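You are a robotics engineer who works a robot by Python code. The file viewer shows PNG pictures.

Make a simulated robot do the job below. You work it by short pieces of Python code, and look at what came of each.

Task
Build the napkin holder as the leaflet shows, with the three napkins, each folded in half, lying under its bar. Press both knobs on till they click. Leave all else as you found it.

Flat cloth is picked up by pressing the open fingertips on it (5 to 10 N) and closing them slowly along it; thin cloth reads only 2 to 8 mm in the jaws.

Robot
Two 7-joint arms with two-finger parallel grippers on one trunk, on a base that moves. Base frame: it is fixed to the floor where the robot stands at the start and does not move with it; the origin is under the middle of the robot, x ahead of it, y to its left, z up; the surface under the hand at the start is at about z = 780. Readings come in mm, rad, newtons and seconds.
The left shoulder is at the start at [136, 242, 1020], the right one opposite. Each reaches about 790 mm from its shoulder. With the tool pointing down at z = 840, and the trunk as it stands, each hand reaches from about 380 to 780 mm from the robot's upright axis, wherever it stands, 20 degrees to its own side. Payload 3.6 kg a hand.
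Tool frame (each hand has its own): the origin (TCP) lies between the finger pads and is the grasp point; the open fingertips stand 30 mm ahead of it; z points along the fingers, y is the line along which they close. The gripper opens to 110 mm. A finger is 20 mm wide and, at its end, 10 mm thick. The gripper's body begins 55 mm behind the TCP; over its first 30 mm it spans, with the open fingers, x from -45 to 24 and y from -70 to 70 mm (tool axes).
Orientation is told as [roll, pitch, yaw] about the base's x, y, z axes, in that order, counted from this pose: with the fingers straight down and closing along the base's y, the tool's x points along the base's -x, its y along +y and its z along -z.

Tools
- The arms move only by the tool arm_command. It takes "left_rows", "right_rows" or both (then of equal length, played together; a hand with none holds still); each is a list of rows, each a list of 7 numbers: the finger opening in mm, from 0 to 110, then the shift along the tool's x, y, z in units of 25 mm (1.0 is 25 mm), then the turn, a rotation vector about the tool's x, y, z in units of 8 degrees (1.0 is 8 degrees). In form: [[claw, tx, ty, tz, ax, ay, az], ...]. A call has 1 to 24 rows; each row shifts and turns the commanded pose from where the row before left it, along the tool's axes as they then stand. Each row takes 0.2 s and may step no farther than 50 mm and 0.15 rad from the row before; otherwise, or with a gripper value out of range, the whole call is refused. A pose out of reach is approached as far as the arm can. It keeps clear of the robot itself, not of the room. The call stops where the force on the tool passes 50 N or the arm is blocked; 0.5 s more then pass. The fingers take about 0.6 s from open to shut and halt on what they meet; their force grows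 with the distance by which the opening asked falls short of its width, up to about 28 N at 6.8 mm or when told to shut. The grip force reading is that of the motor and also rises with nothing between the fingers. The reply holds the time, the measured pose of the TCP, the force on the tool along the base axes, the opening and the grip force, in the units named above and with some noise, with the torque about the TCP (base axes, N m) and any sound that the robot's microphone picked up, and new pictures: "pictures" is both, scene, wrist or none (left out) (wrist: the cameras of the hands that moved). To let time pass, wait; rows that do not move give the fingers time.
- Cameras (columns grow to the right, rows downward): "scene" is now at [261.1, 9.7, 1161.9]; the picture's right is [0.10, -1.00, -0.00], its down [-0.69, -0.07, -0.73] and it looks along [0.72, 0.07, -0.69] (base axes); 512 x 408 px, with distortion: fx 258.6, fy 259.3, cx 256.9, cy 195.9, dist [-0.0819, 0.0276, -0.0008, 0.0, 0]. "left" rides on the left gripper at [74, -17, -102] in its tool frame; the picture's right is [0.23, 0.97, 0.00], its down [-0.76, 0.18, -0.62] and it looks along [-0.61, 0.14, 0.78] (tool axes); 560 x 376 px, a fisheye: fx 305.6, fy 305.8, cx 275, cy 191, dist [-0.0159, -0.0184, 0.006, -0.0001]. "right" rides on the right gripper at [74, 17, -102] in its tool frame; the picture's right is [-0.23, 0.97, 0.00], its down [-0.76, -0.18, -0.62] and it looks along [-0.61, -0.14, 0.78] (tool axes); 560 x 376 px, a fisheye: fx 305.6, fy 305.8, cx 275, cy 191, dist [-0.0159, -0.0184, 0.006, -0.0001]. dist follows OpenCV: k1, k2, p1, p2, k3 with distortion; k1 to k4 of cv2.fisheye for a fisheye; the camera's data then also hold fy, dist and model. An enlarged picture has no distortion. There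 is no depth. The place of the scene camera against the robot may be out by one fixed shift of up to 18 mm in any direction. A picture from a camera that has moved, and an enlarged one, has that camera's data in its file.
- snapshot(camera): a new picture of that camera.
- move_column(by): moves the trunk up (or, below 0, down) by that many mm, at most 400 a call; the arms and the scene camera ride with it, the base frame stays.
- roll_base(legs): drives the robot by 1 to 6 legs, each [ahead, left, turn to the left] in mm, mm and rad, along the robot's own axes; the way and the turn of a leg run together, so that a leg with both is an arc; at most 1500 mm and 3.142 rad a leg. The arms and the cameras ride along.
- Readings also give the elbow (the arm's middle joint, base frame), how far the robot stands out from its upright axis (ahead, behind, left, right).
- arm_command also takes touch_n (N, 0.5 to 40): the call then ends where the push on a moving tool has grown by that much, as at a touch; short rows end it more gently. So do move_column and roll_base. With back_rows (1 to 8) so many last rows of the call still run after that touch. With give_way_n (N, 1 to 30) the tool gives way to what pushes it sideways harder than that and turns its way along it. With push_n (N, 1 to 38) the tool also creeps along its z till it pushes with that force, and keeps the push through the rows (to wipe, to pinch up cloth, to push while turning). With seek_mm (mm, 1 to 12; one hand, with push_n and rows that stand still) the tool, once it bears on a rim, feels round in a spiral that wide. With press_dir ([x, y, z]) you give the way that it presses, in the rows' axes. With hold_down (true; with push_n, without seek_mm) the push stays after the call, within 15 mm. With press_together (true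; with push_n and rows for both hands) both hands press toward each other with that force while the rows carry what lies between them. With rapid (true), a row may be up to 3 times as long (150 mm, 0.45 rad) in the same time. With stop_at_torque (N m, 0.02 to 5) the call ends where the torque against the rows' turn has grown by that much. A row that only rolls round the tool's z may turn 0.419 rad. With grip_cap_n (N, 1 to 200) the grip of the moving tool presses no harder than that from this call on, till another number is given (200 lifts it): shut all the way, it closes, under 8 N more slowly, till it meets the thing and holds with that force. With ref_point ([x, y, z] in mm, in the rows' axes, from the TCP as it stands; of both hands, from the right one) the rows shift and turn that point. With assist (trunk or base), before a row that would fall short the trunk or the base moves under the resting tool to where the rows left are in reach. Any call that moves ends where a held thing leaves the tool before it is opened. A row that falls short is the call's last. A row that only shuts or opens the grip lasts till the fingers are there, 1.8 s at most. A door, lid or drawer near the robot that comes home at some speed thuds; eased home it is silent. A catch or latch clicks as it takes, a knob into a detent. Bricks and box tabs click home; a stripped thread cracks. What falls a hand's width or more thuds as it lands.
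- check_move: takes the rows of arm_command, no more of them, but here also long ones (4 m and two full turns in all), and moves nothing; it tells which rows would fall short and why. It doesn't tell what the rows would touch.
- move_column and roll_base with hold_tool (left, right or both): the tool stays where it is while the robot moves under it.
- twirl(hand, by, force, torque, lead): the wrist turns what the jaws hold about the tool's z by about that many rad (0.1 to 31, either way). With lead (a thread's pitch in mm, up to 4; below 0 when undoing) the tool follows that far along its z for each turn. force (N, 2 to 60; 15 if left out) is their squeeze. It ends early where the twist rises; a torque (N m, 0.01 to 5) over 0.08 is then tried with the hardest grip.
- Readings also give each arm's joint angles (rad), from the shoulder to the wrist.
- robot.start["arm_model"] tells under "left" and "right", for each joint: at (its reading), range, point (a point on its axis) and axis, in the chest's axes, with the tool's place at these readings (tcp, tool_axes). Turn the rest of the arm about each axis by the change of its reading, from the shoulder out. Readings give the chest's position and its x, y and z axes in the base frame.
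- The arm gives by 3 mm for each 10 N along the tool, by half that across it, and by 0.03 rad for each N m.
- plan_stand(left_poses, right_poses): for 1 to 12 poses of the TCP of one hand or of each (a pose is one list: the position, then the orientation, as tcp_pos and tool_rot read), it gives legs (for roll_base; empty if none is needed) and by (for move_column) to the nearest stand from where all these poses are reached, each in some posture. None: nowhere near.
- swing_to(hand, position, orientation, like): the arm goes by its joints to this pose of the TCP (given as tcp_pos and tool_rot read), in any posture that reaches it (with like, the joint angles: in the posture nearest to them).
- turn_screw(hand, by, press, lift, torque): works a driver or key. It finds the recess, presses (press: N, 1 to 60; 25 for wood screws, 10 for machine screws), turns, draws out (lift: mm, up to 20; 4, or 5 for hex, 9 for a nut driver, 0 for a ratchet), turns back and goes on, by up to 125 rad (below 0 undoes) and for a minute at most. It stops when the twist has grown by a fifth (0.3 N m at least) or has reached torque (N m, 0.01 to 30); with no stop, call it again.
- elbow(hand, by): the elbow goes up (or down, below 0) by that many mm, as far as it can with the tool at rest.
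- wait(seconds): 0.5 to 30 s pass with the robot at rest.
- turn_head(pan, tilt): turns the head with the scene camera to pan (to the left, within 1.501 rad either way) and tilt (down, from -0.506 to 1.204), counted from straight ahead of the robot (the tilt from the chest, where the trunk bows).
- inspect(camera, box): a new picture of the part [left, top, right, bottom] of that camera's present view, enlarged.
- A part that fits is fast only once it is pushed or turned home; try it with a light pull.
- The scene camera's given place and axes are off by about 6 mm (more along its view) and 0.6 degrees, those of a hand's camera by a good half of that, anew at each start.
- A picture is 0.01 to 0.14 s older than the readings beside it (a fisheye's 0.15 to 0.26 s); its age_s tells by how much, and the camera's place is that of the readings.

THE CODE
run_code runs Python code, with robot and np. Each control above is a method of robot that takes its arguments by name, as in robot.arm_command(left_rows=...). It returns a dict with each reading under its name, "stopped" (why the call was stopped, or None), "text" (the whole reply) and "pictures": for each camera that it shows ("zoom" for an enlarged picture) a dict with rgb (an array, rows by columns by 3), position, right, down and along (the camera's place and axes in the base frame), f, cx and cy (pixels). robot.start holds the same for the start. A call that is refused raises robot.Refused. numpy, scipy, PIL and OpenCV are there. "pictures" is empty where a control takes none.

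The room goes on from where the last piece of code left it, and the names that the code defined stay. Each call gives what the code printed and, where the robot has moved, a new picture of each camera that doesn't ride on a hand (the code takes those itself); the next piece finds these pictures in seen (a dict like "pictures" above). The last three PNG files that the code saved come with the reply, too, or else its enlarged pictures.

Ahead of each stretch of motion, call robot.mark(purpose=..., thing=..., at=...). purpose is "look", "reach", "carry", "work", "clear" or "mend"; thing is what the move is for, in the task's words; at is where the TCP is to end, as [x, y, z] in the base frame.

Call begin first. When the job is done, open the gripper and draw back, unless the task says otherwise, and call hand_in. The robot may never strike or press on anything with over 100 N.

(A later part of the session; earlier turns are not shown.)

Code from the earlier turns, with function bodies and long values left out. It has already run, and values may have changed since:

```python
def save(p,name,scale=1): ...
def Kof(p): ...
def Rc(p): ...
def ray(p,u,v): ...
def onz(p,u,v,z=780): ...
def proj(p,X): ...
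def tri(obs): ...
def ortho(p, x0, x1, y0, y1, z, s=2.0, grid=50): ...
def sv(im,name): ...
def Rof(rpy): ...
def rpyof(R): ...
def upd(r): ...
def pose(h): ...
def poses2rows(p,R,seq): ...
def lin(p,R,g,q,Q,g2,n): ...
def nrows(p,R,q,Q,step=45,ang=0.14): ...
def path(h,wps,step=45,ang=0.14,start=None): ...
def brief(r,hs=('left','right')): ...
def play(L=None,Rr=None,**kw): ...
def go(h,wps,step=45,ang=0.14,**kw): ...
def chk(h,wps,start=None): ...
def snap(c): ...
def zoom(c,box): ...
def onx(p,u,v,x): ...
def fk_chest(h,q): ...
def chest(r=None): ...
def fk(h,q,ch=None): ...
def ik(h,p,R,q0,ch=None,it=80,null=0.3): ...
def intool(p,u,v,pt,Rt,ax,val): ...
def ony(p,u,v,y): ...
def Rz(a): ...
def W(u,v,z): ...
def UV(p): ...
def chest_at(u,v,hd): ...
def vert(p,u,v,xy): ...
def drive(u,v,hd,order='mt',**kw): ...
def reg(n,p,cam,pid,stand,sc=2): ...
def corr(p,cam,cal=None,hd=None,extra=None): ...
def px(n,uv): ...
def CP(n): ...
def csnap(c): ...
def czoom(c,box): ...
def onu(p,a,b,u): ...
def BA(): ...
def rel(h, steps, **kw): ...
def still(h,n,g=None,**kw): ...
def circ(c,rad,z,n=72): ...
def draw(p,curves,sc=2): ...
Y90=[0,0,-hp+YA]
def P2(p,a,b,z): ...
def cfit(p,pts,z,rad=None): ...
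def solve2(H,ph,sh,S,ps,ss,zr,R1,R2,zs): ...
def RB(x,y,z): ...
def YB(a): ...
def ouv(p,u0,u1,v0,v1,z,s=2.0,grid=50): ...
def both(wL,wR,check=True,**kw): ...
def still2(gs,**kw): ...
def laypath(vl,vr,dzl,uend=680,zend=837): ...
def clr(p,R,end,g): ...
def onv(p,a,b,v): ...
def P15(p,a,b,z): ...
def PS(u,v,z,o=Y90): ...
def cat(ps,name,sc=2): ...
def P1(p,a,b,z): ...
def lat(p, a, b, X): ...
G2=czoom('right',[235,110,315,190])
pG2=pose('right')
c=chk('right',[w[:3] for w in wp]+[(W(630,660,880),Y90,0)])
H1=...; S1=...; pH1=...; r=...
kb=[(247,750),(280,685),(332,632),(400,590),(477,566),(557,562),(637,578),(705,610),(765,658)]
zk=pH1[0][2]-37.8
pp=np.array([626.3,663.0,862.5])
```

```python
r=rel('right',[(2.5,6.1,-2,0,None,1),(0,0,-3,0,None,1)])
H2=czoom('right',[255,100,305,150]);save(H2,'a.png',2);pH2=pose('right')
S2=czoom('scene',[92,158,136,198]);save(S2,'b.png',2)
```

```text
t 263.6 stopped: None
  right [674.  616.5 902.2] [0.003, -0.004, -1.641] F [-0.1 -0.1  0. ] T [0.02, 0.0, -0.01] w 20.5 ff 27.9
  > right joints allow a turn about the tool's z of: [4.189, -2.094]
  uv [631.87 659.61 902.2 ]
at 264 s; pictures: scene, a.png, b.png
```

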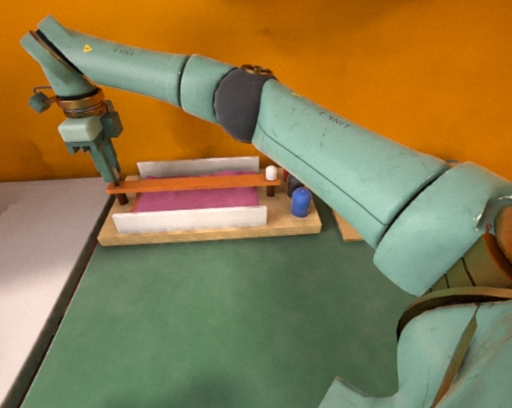

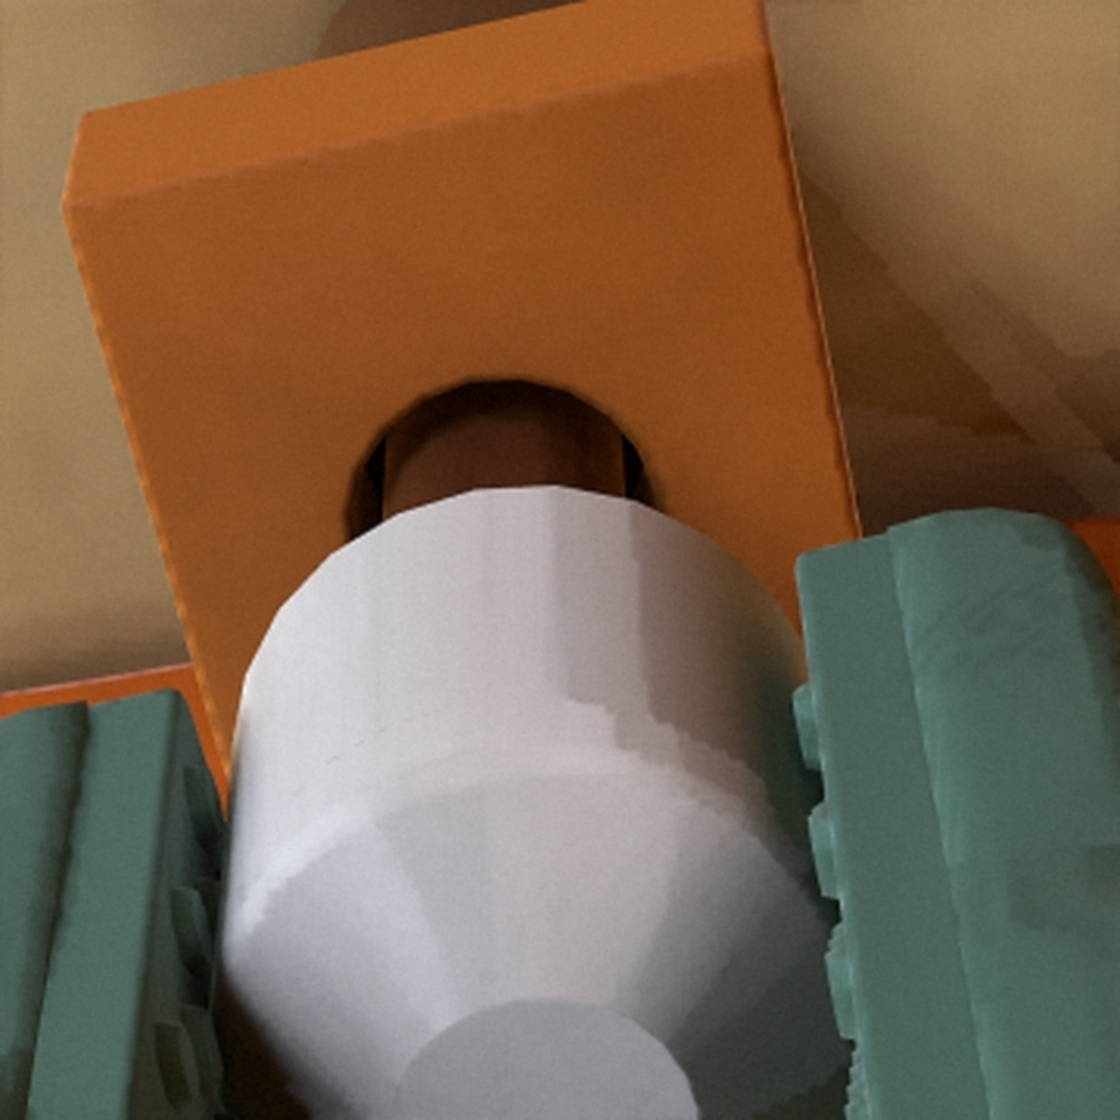

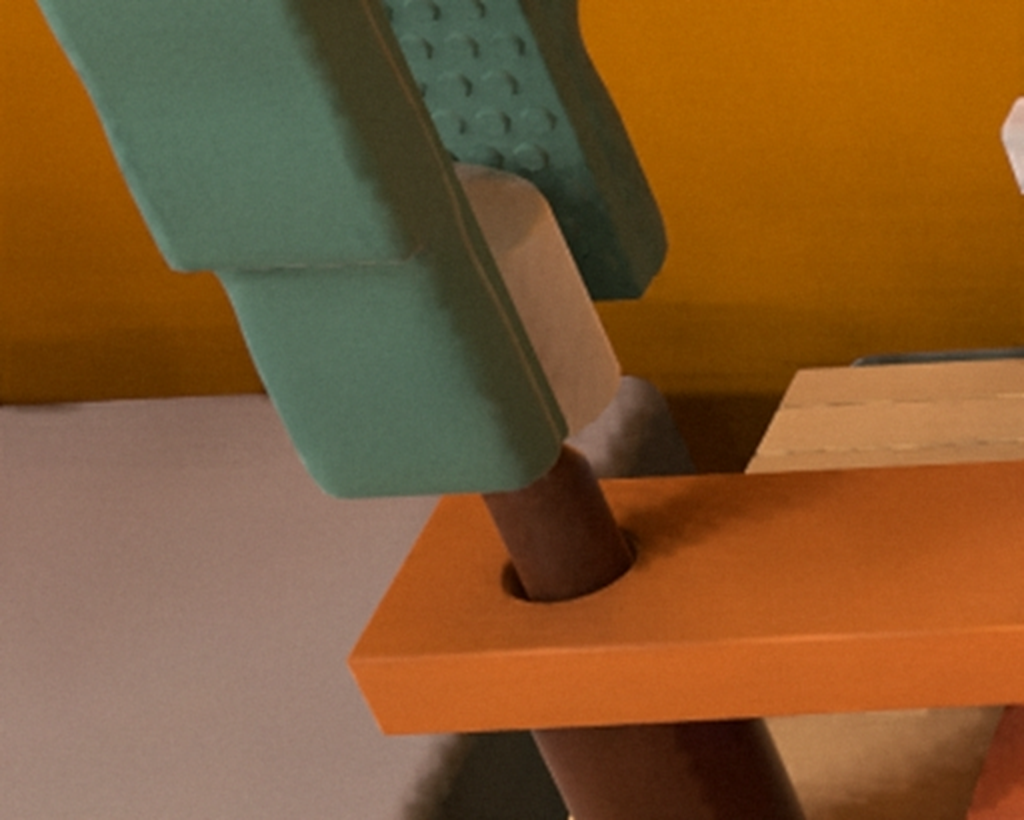

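```python
print('knob edge',lat(S2,619,370,pp),'pin',lat(S2,598,480,pp))
robot.mark(purpose='work',thing='second knob',at=W(631.4,659.6,883).tolist())
r=rel('right',[(-0.5,0,-2.5,0,None,1),(0,0,-20,0,None,8)],touch_n=5)
if r['right_tcp_pos'][2]<890:
    r=still('right',7,0,push_n=28)
S3=czoom('scene',[92,162,140,208]);save(S3,'b.png',2)
H3=czoom('right',[235,100,315,190]);save(H3,'a.png',2)
```

```text
knob edge (np.float64(10.870134788101415), array([-0.48,  0.88])) pin (np.float64(5.180464767754505), array([-0.49,  0.87]))
t 266.2 stopped: stopped in row 9 (right hand): the force on the tool changed by as much as was asked; the commanded pose now lies on the row's line, as far along as the tool got
  right [673.5 616.5 883.9] [0.005, -0.004, -1.641] F [-0.3 -0.4  2.7] T [0.02, -0.01, -0.02] w 20.5 ff 27.9
  > right joints allow a turn about the tool's z of: [4.189, -2.094]
  > stopped in row 9 (right hand): the force on the tool changed by as much as was asked; the commanded pose now lies on the row's line, as far along as the tool got
  uv [631.37 659.58 883.9 ]
t 267.7 stopped: None
  right [672.8 616.2 879. ] [0.009, 0.005, -1.639] F [ 1.8  0.4 26. ] T [0.08, -0.12, -0.02] w 20.5 ff 28.0
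  > left_mean force: [-0.84, 0.38, -0.22]
  > right_mean force: [0.95, -0.59, 19.52]
  > right joints allow a turn about the tool's z of: [4.189, -2.094]
  > heard: snap
  uv [630.7  659.23 879.  ]
at 268 s; pictures: scene, b.png, a.png
```

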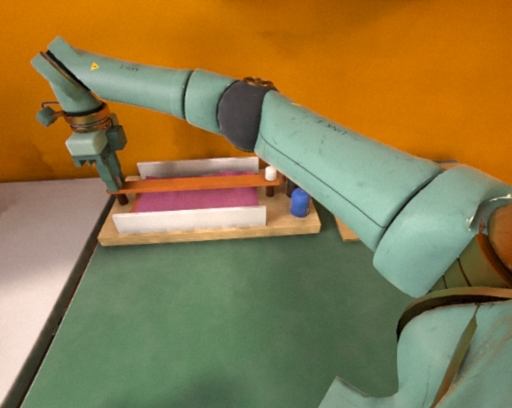

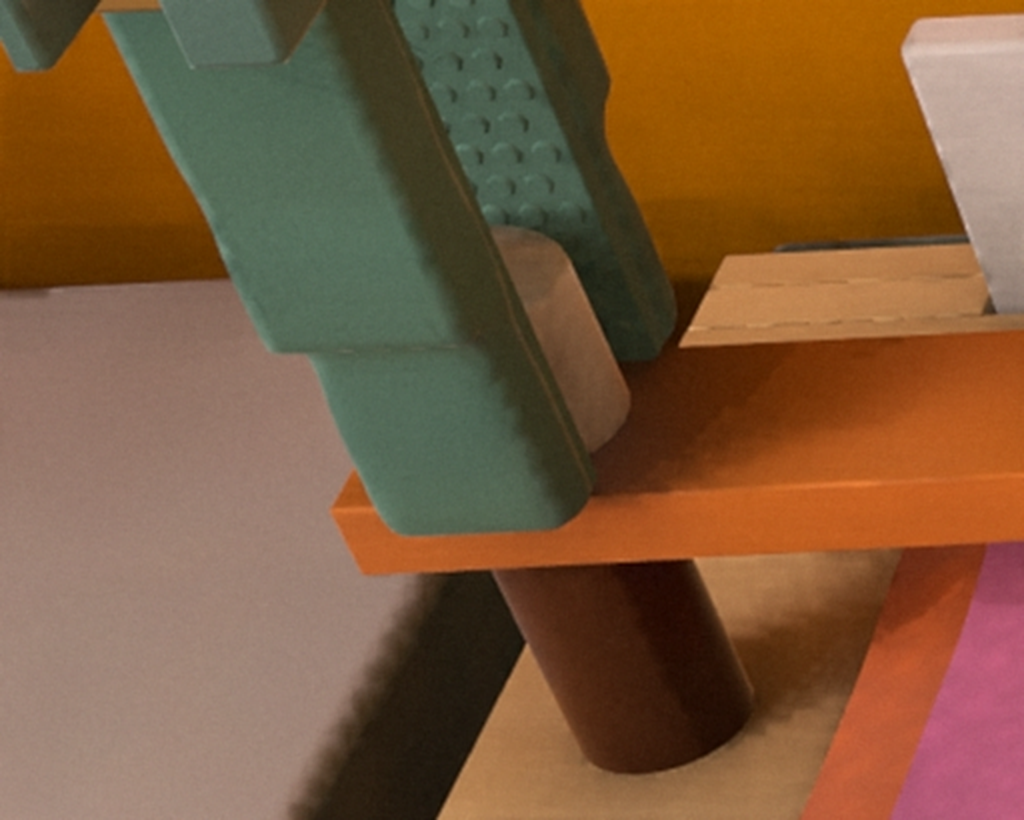

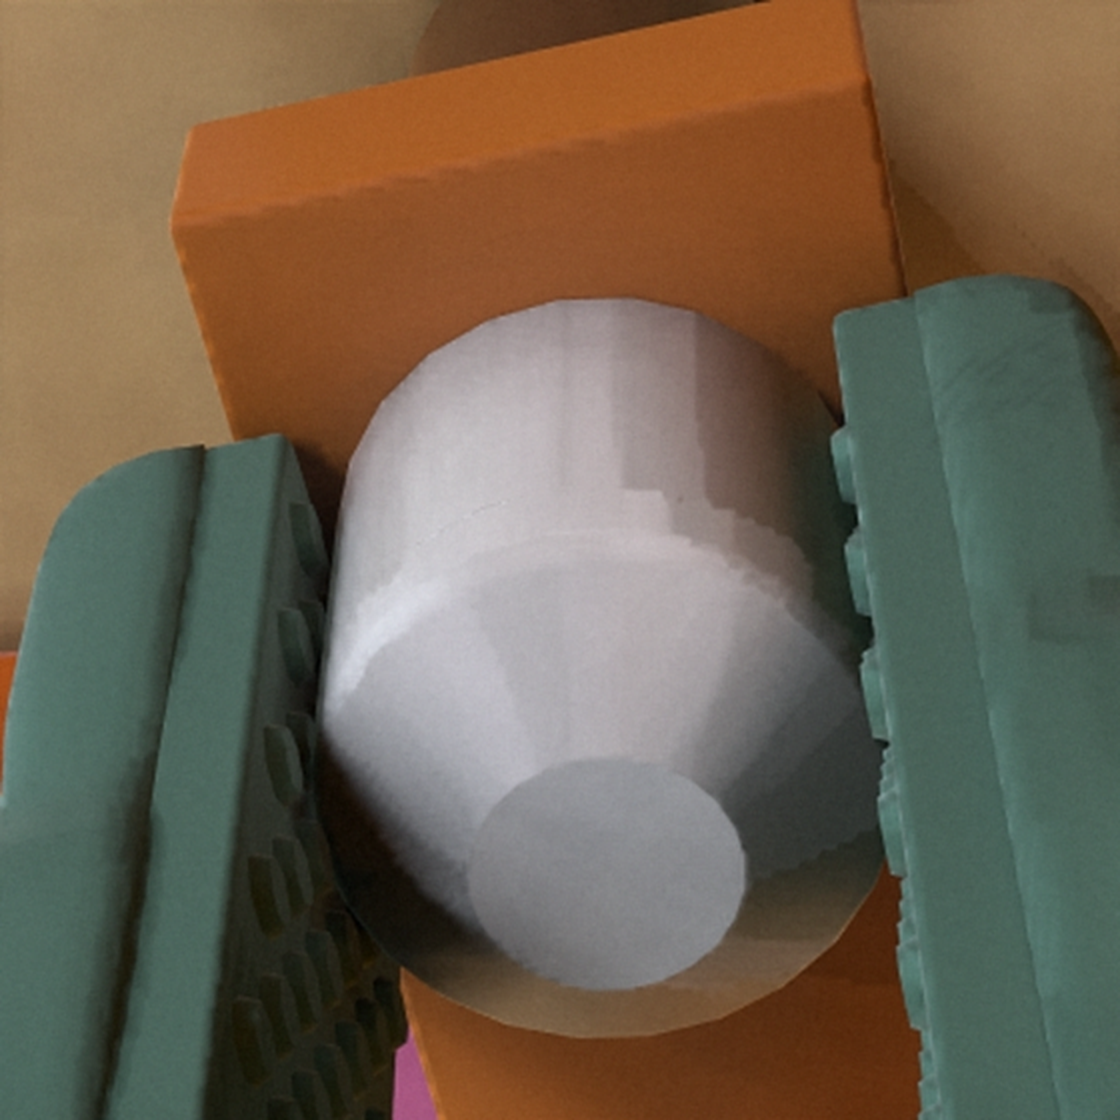

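```python
r=rel('right',[(0,0,10,0,None,3),(0,0,3.7,0,None,2),(0,0,0,0,None,2)])
S5=czoom('scene',[92,162,140,208]);save(S5,'b.png',2)
```

```text
t 269.2 stopped: None
  right [673.6 616.1 879.4] [0.0, -0.004, -1.639] F [-0.4  0.8 -0.8] T [0.07, 0.03, -0.02] w 20.5 ff 27.7
  > left_mean force: [-0.82, 0.2, -0.25]
  > right_mean force: [-0.43, 0.72, -0.64]
  > right joints allow a turn about the tool's z of: [4.189, -2.094]
  uv [631.5  659.18 879.4 ]
at 269 s; pictures: scene, b.png
```

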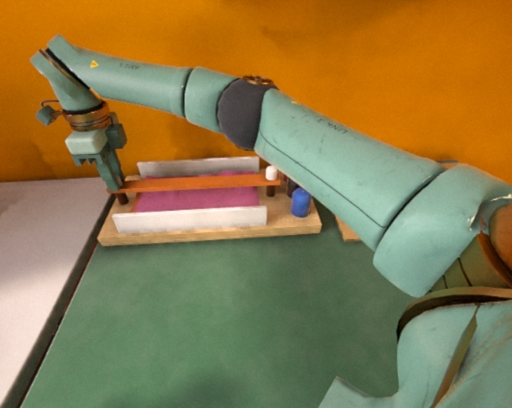

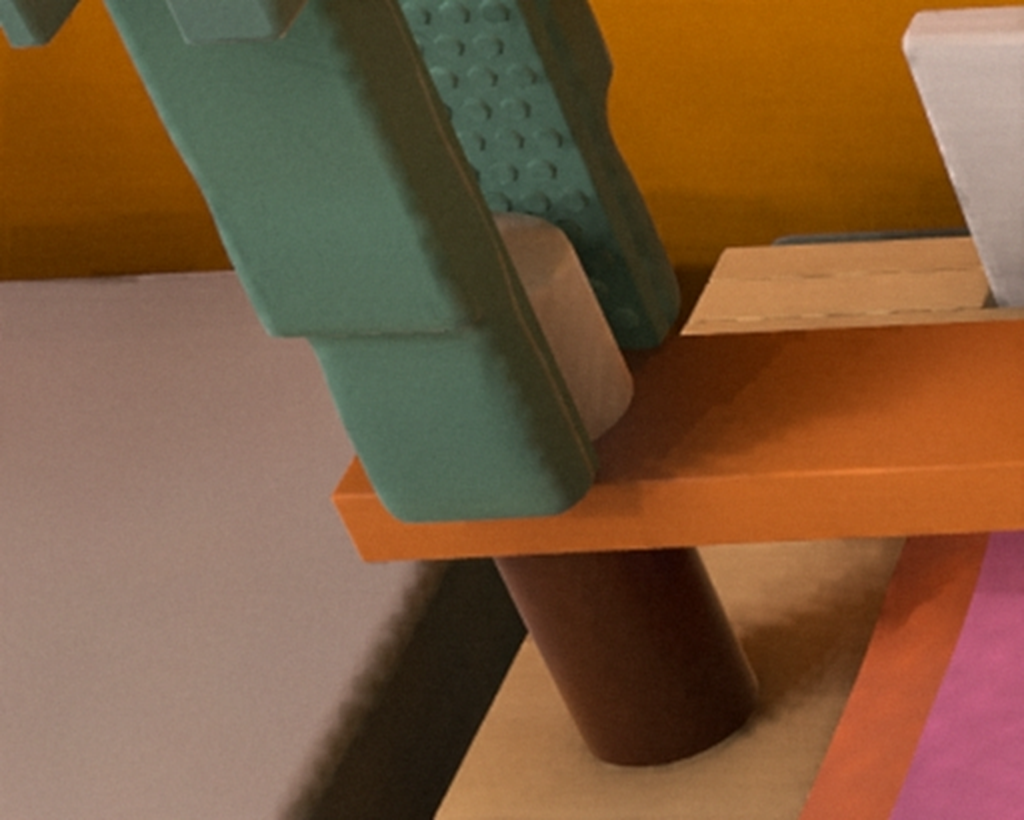

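```python
r=rel('right',[(0,0,2.2,0,None,2),(0,0,0,0,None,1)])
S6=czoom('scene',[92,162,140,208]);save(S6,'b.png',2)
```

```text
t 270.0 stopped: None
  right [674.1 616.4 881.2] [-0.002, -0.004, -1.639] F [-1.1  0.  -0.8] T [0.07, 0.07, -0.01] w 20.5 ff 28.5
  > right joints allow a turn about the tool's z of: [4.189, -2.094]
  uv [631.98 659.52 881.2 ]
at 270 s; pictures: scene, b.png
```

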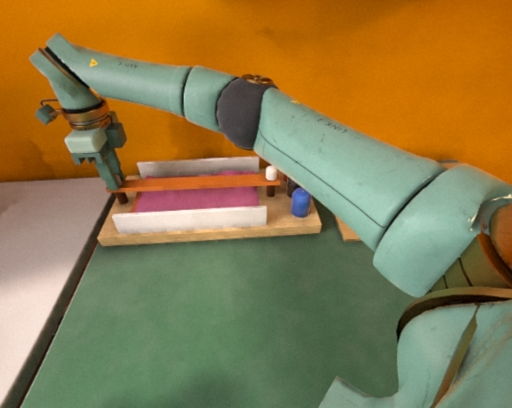

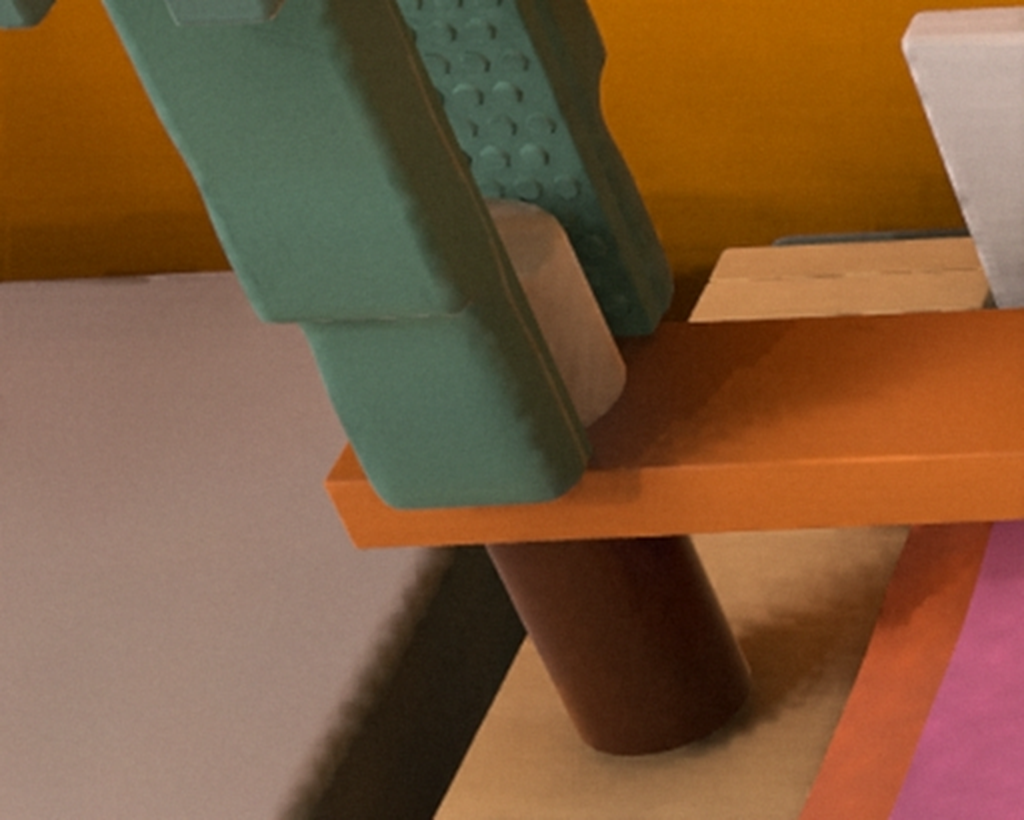

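```python
r=rel('right',[(-0.5,-0.2,-4.6,0,None,2),(0,0,0,0,None,1)])
robot.mark(purpose='clear',thing='second knob',at=W(420,300,960).tolist())
r=rel('right',[(0,0,1.2,0,None,1),(0,0,0,0,36,2),(0,0,16,0,42,1),(-2,-3,20,0,46,1),(-60,-45,0,0,55,2)])
R61=csnap('right');save(R61,'a.png',2)
r=go('right',[(W(490,500,930),Y90,60,3),(W(420,230,960),Y90,60,7)])
SF=czoom('scene',[90,135,330,260]);save(SF,'b.png',2)
```

```text
t 270.7 stopped: None
  right [673.6 616.1 879.3] [0.002, -0.006, -1.641] F [-0.5 -0.5  3.3] T [-0.02, -0.01, -0.03] w 20.5 ff 28.2
  > right joints allow a turn about the tool's z of: [4.189, -2.094]
  uv [631.5  659.18 879.3 ]
t 272.6 stopped: None
  right [608.6 572.1 914.4] [0.003, -0.002, -1.641] F [ 0.2 -0.1 -0.1] T [0.01, 0.03, -0.01] w 54.8 ff 0.0
  > right joints allow a turn about the tool's z of: [4.014, -2.443]
  uv [569.54 610.99 914.4 ]
t 274.6 stopped: None
  right [467.8 296.9 950.3] [-0.002, 0.0, -1.634] F [ 0.   0.1 -0.1] T [-0.01, 0.02, -0.02] w 60.8 ff 0.1
  > right hand out of reach, approached as far as the arm can: row 8 (row 8: joint 4 at its end (1 is at the shoulder); short by 21.0 mm and 0.0 rad)
  > right joints allow a turn about the tool's z of: [3.84, -2.443]
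at 275 s; pictures: scene, a.png, b.png
```

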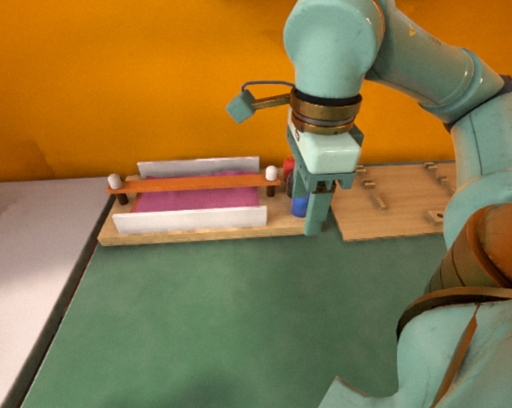

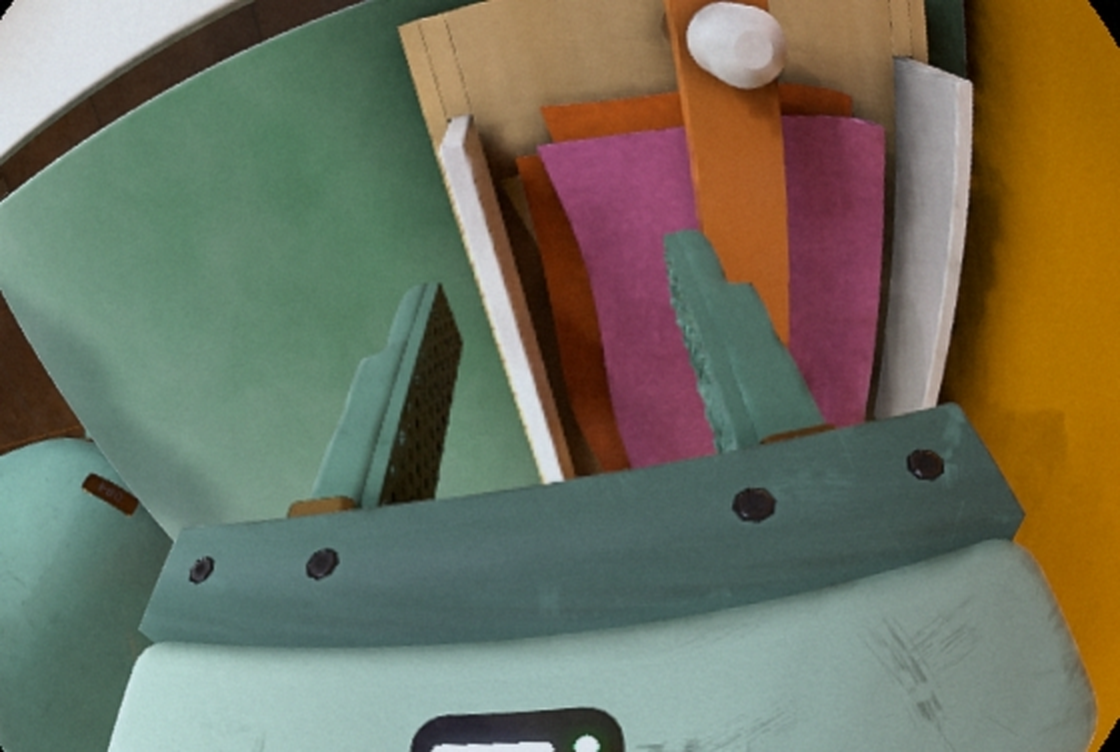

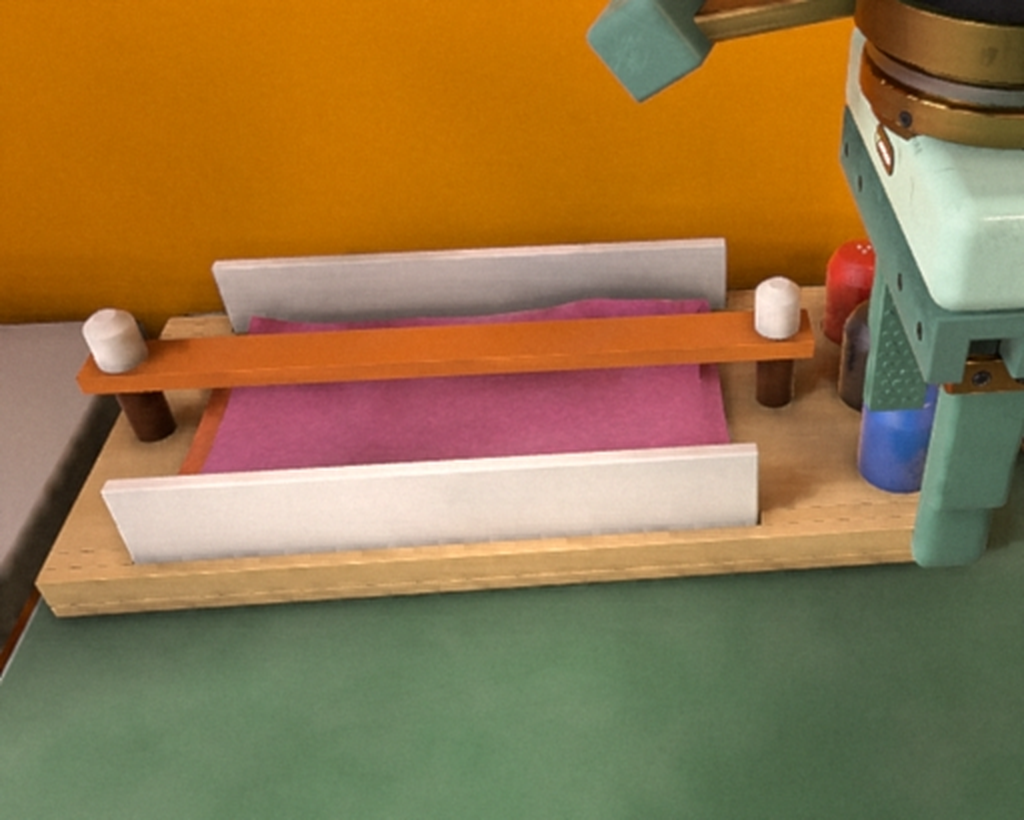

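```python
Sa=czoom('scene',[96,166,146,212]);Sb=czoom('scene',[246,158,296,204]);cat([Sa,Sb],'a.png',1)
RF=csnap('right');save(RF,'b.png',2)
Sc=czoom('scene',[98,195,158,245]);Sd=czoom('scene',[240,190,300,240]);cat([Sc,Sd],'c.png',1)
f=lambda a,b,u:onu(SF,a/2-.25,b/2-.25,u)
print('near wall top',f(103,490,538),f(756,453,538),'foot',f(134,563,538),f(758,524,538))
print('far wall top',f(214,266,707),f(724,243,707))
print('knob tops',f(110,315,626.5),f(778,282,623.5))
print(UV(pose('right')[0]),UV(pose('left')[0]))
```

```text
near wall top [538.   643.82 847.33] [538.   369.49 844.4 ] foot [538.   647.1  801.44] [538.   367.46 798.72]
far wall top [707.   641.81 846.69] [707.   366.95 844.99]
knob tops [626.5  659.94 874.1 ] [623.5  349.24 874.77]
[447.2  327.11 950.3 ] [138.38 806.98 998.6 ]
at 275 s; pictures: a.png, b.png, c.png
```

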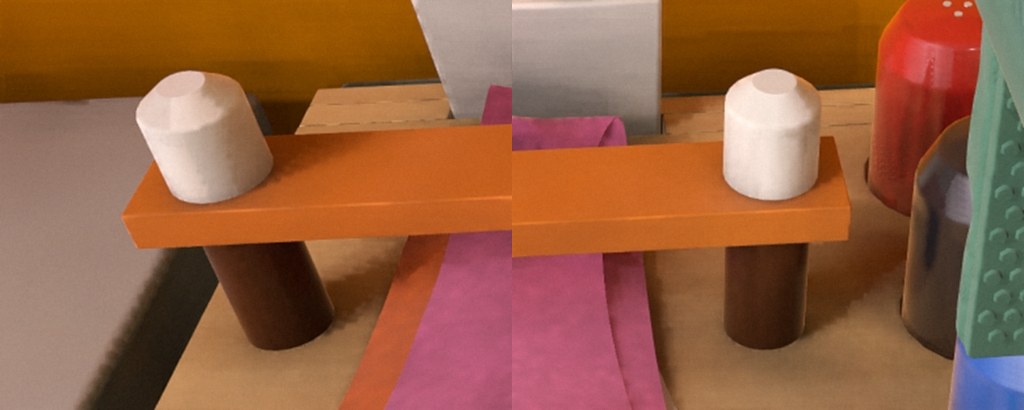

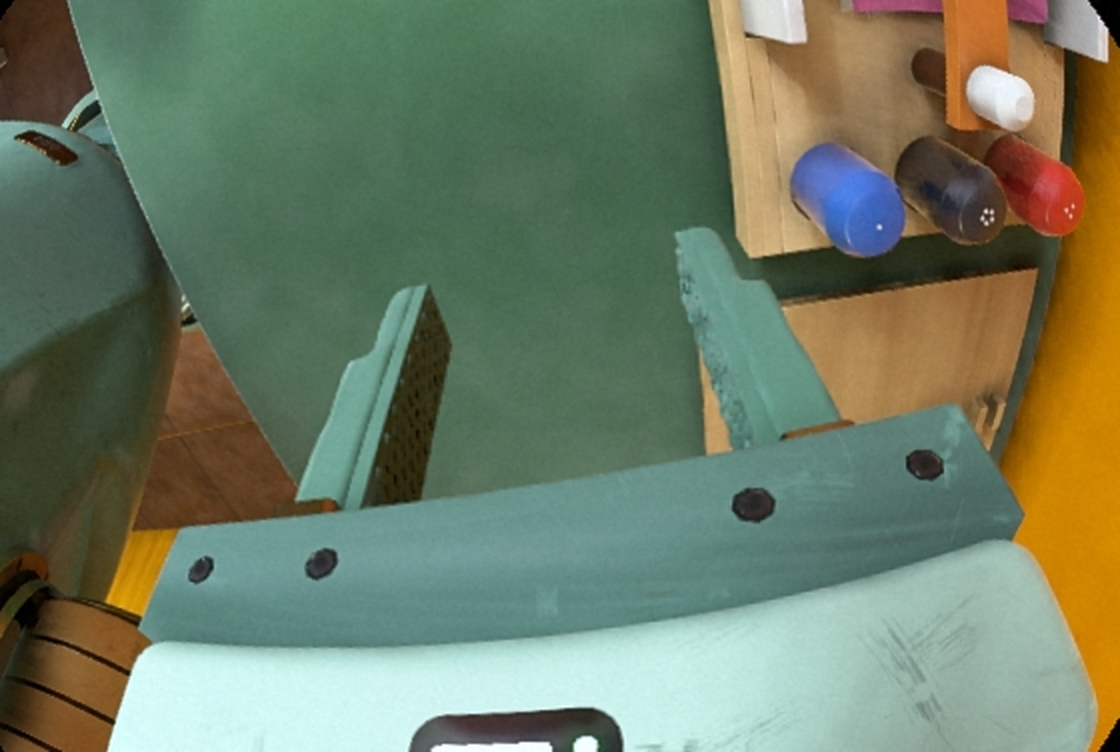

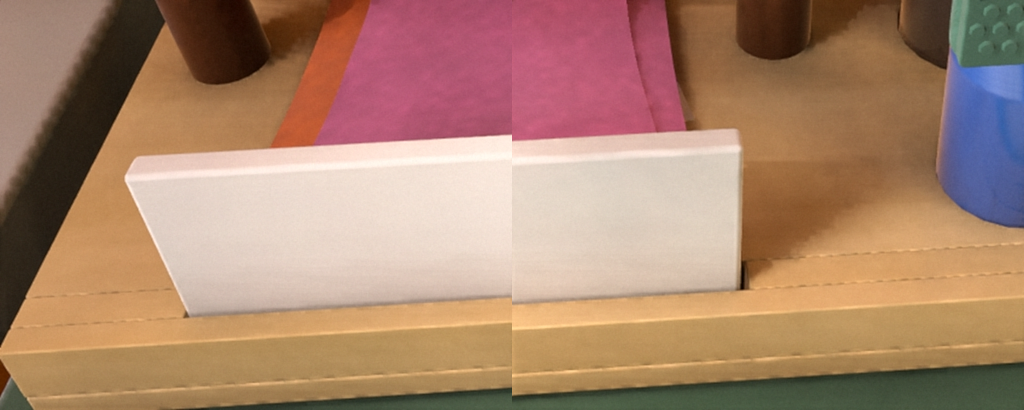

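Request:
hand_in()

```text
Handed in.
```

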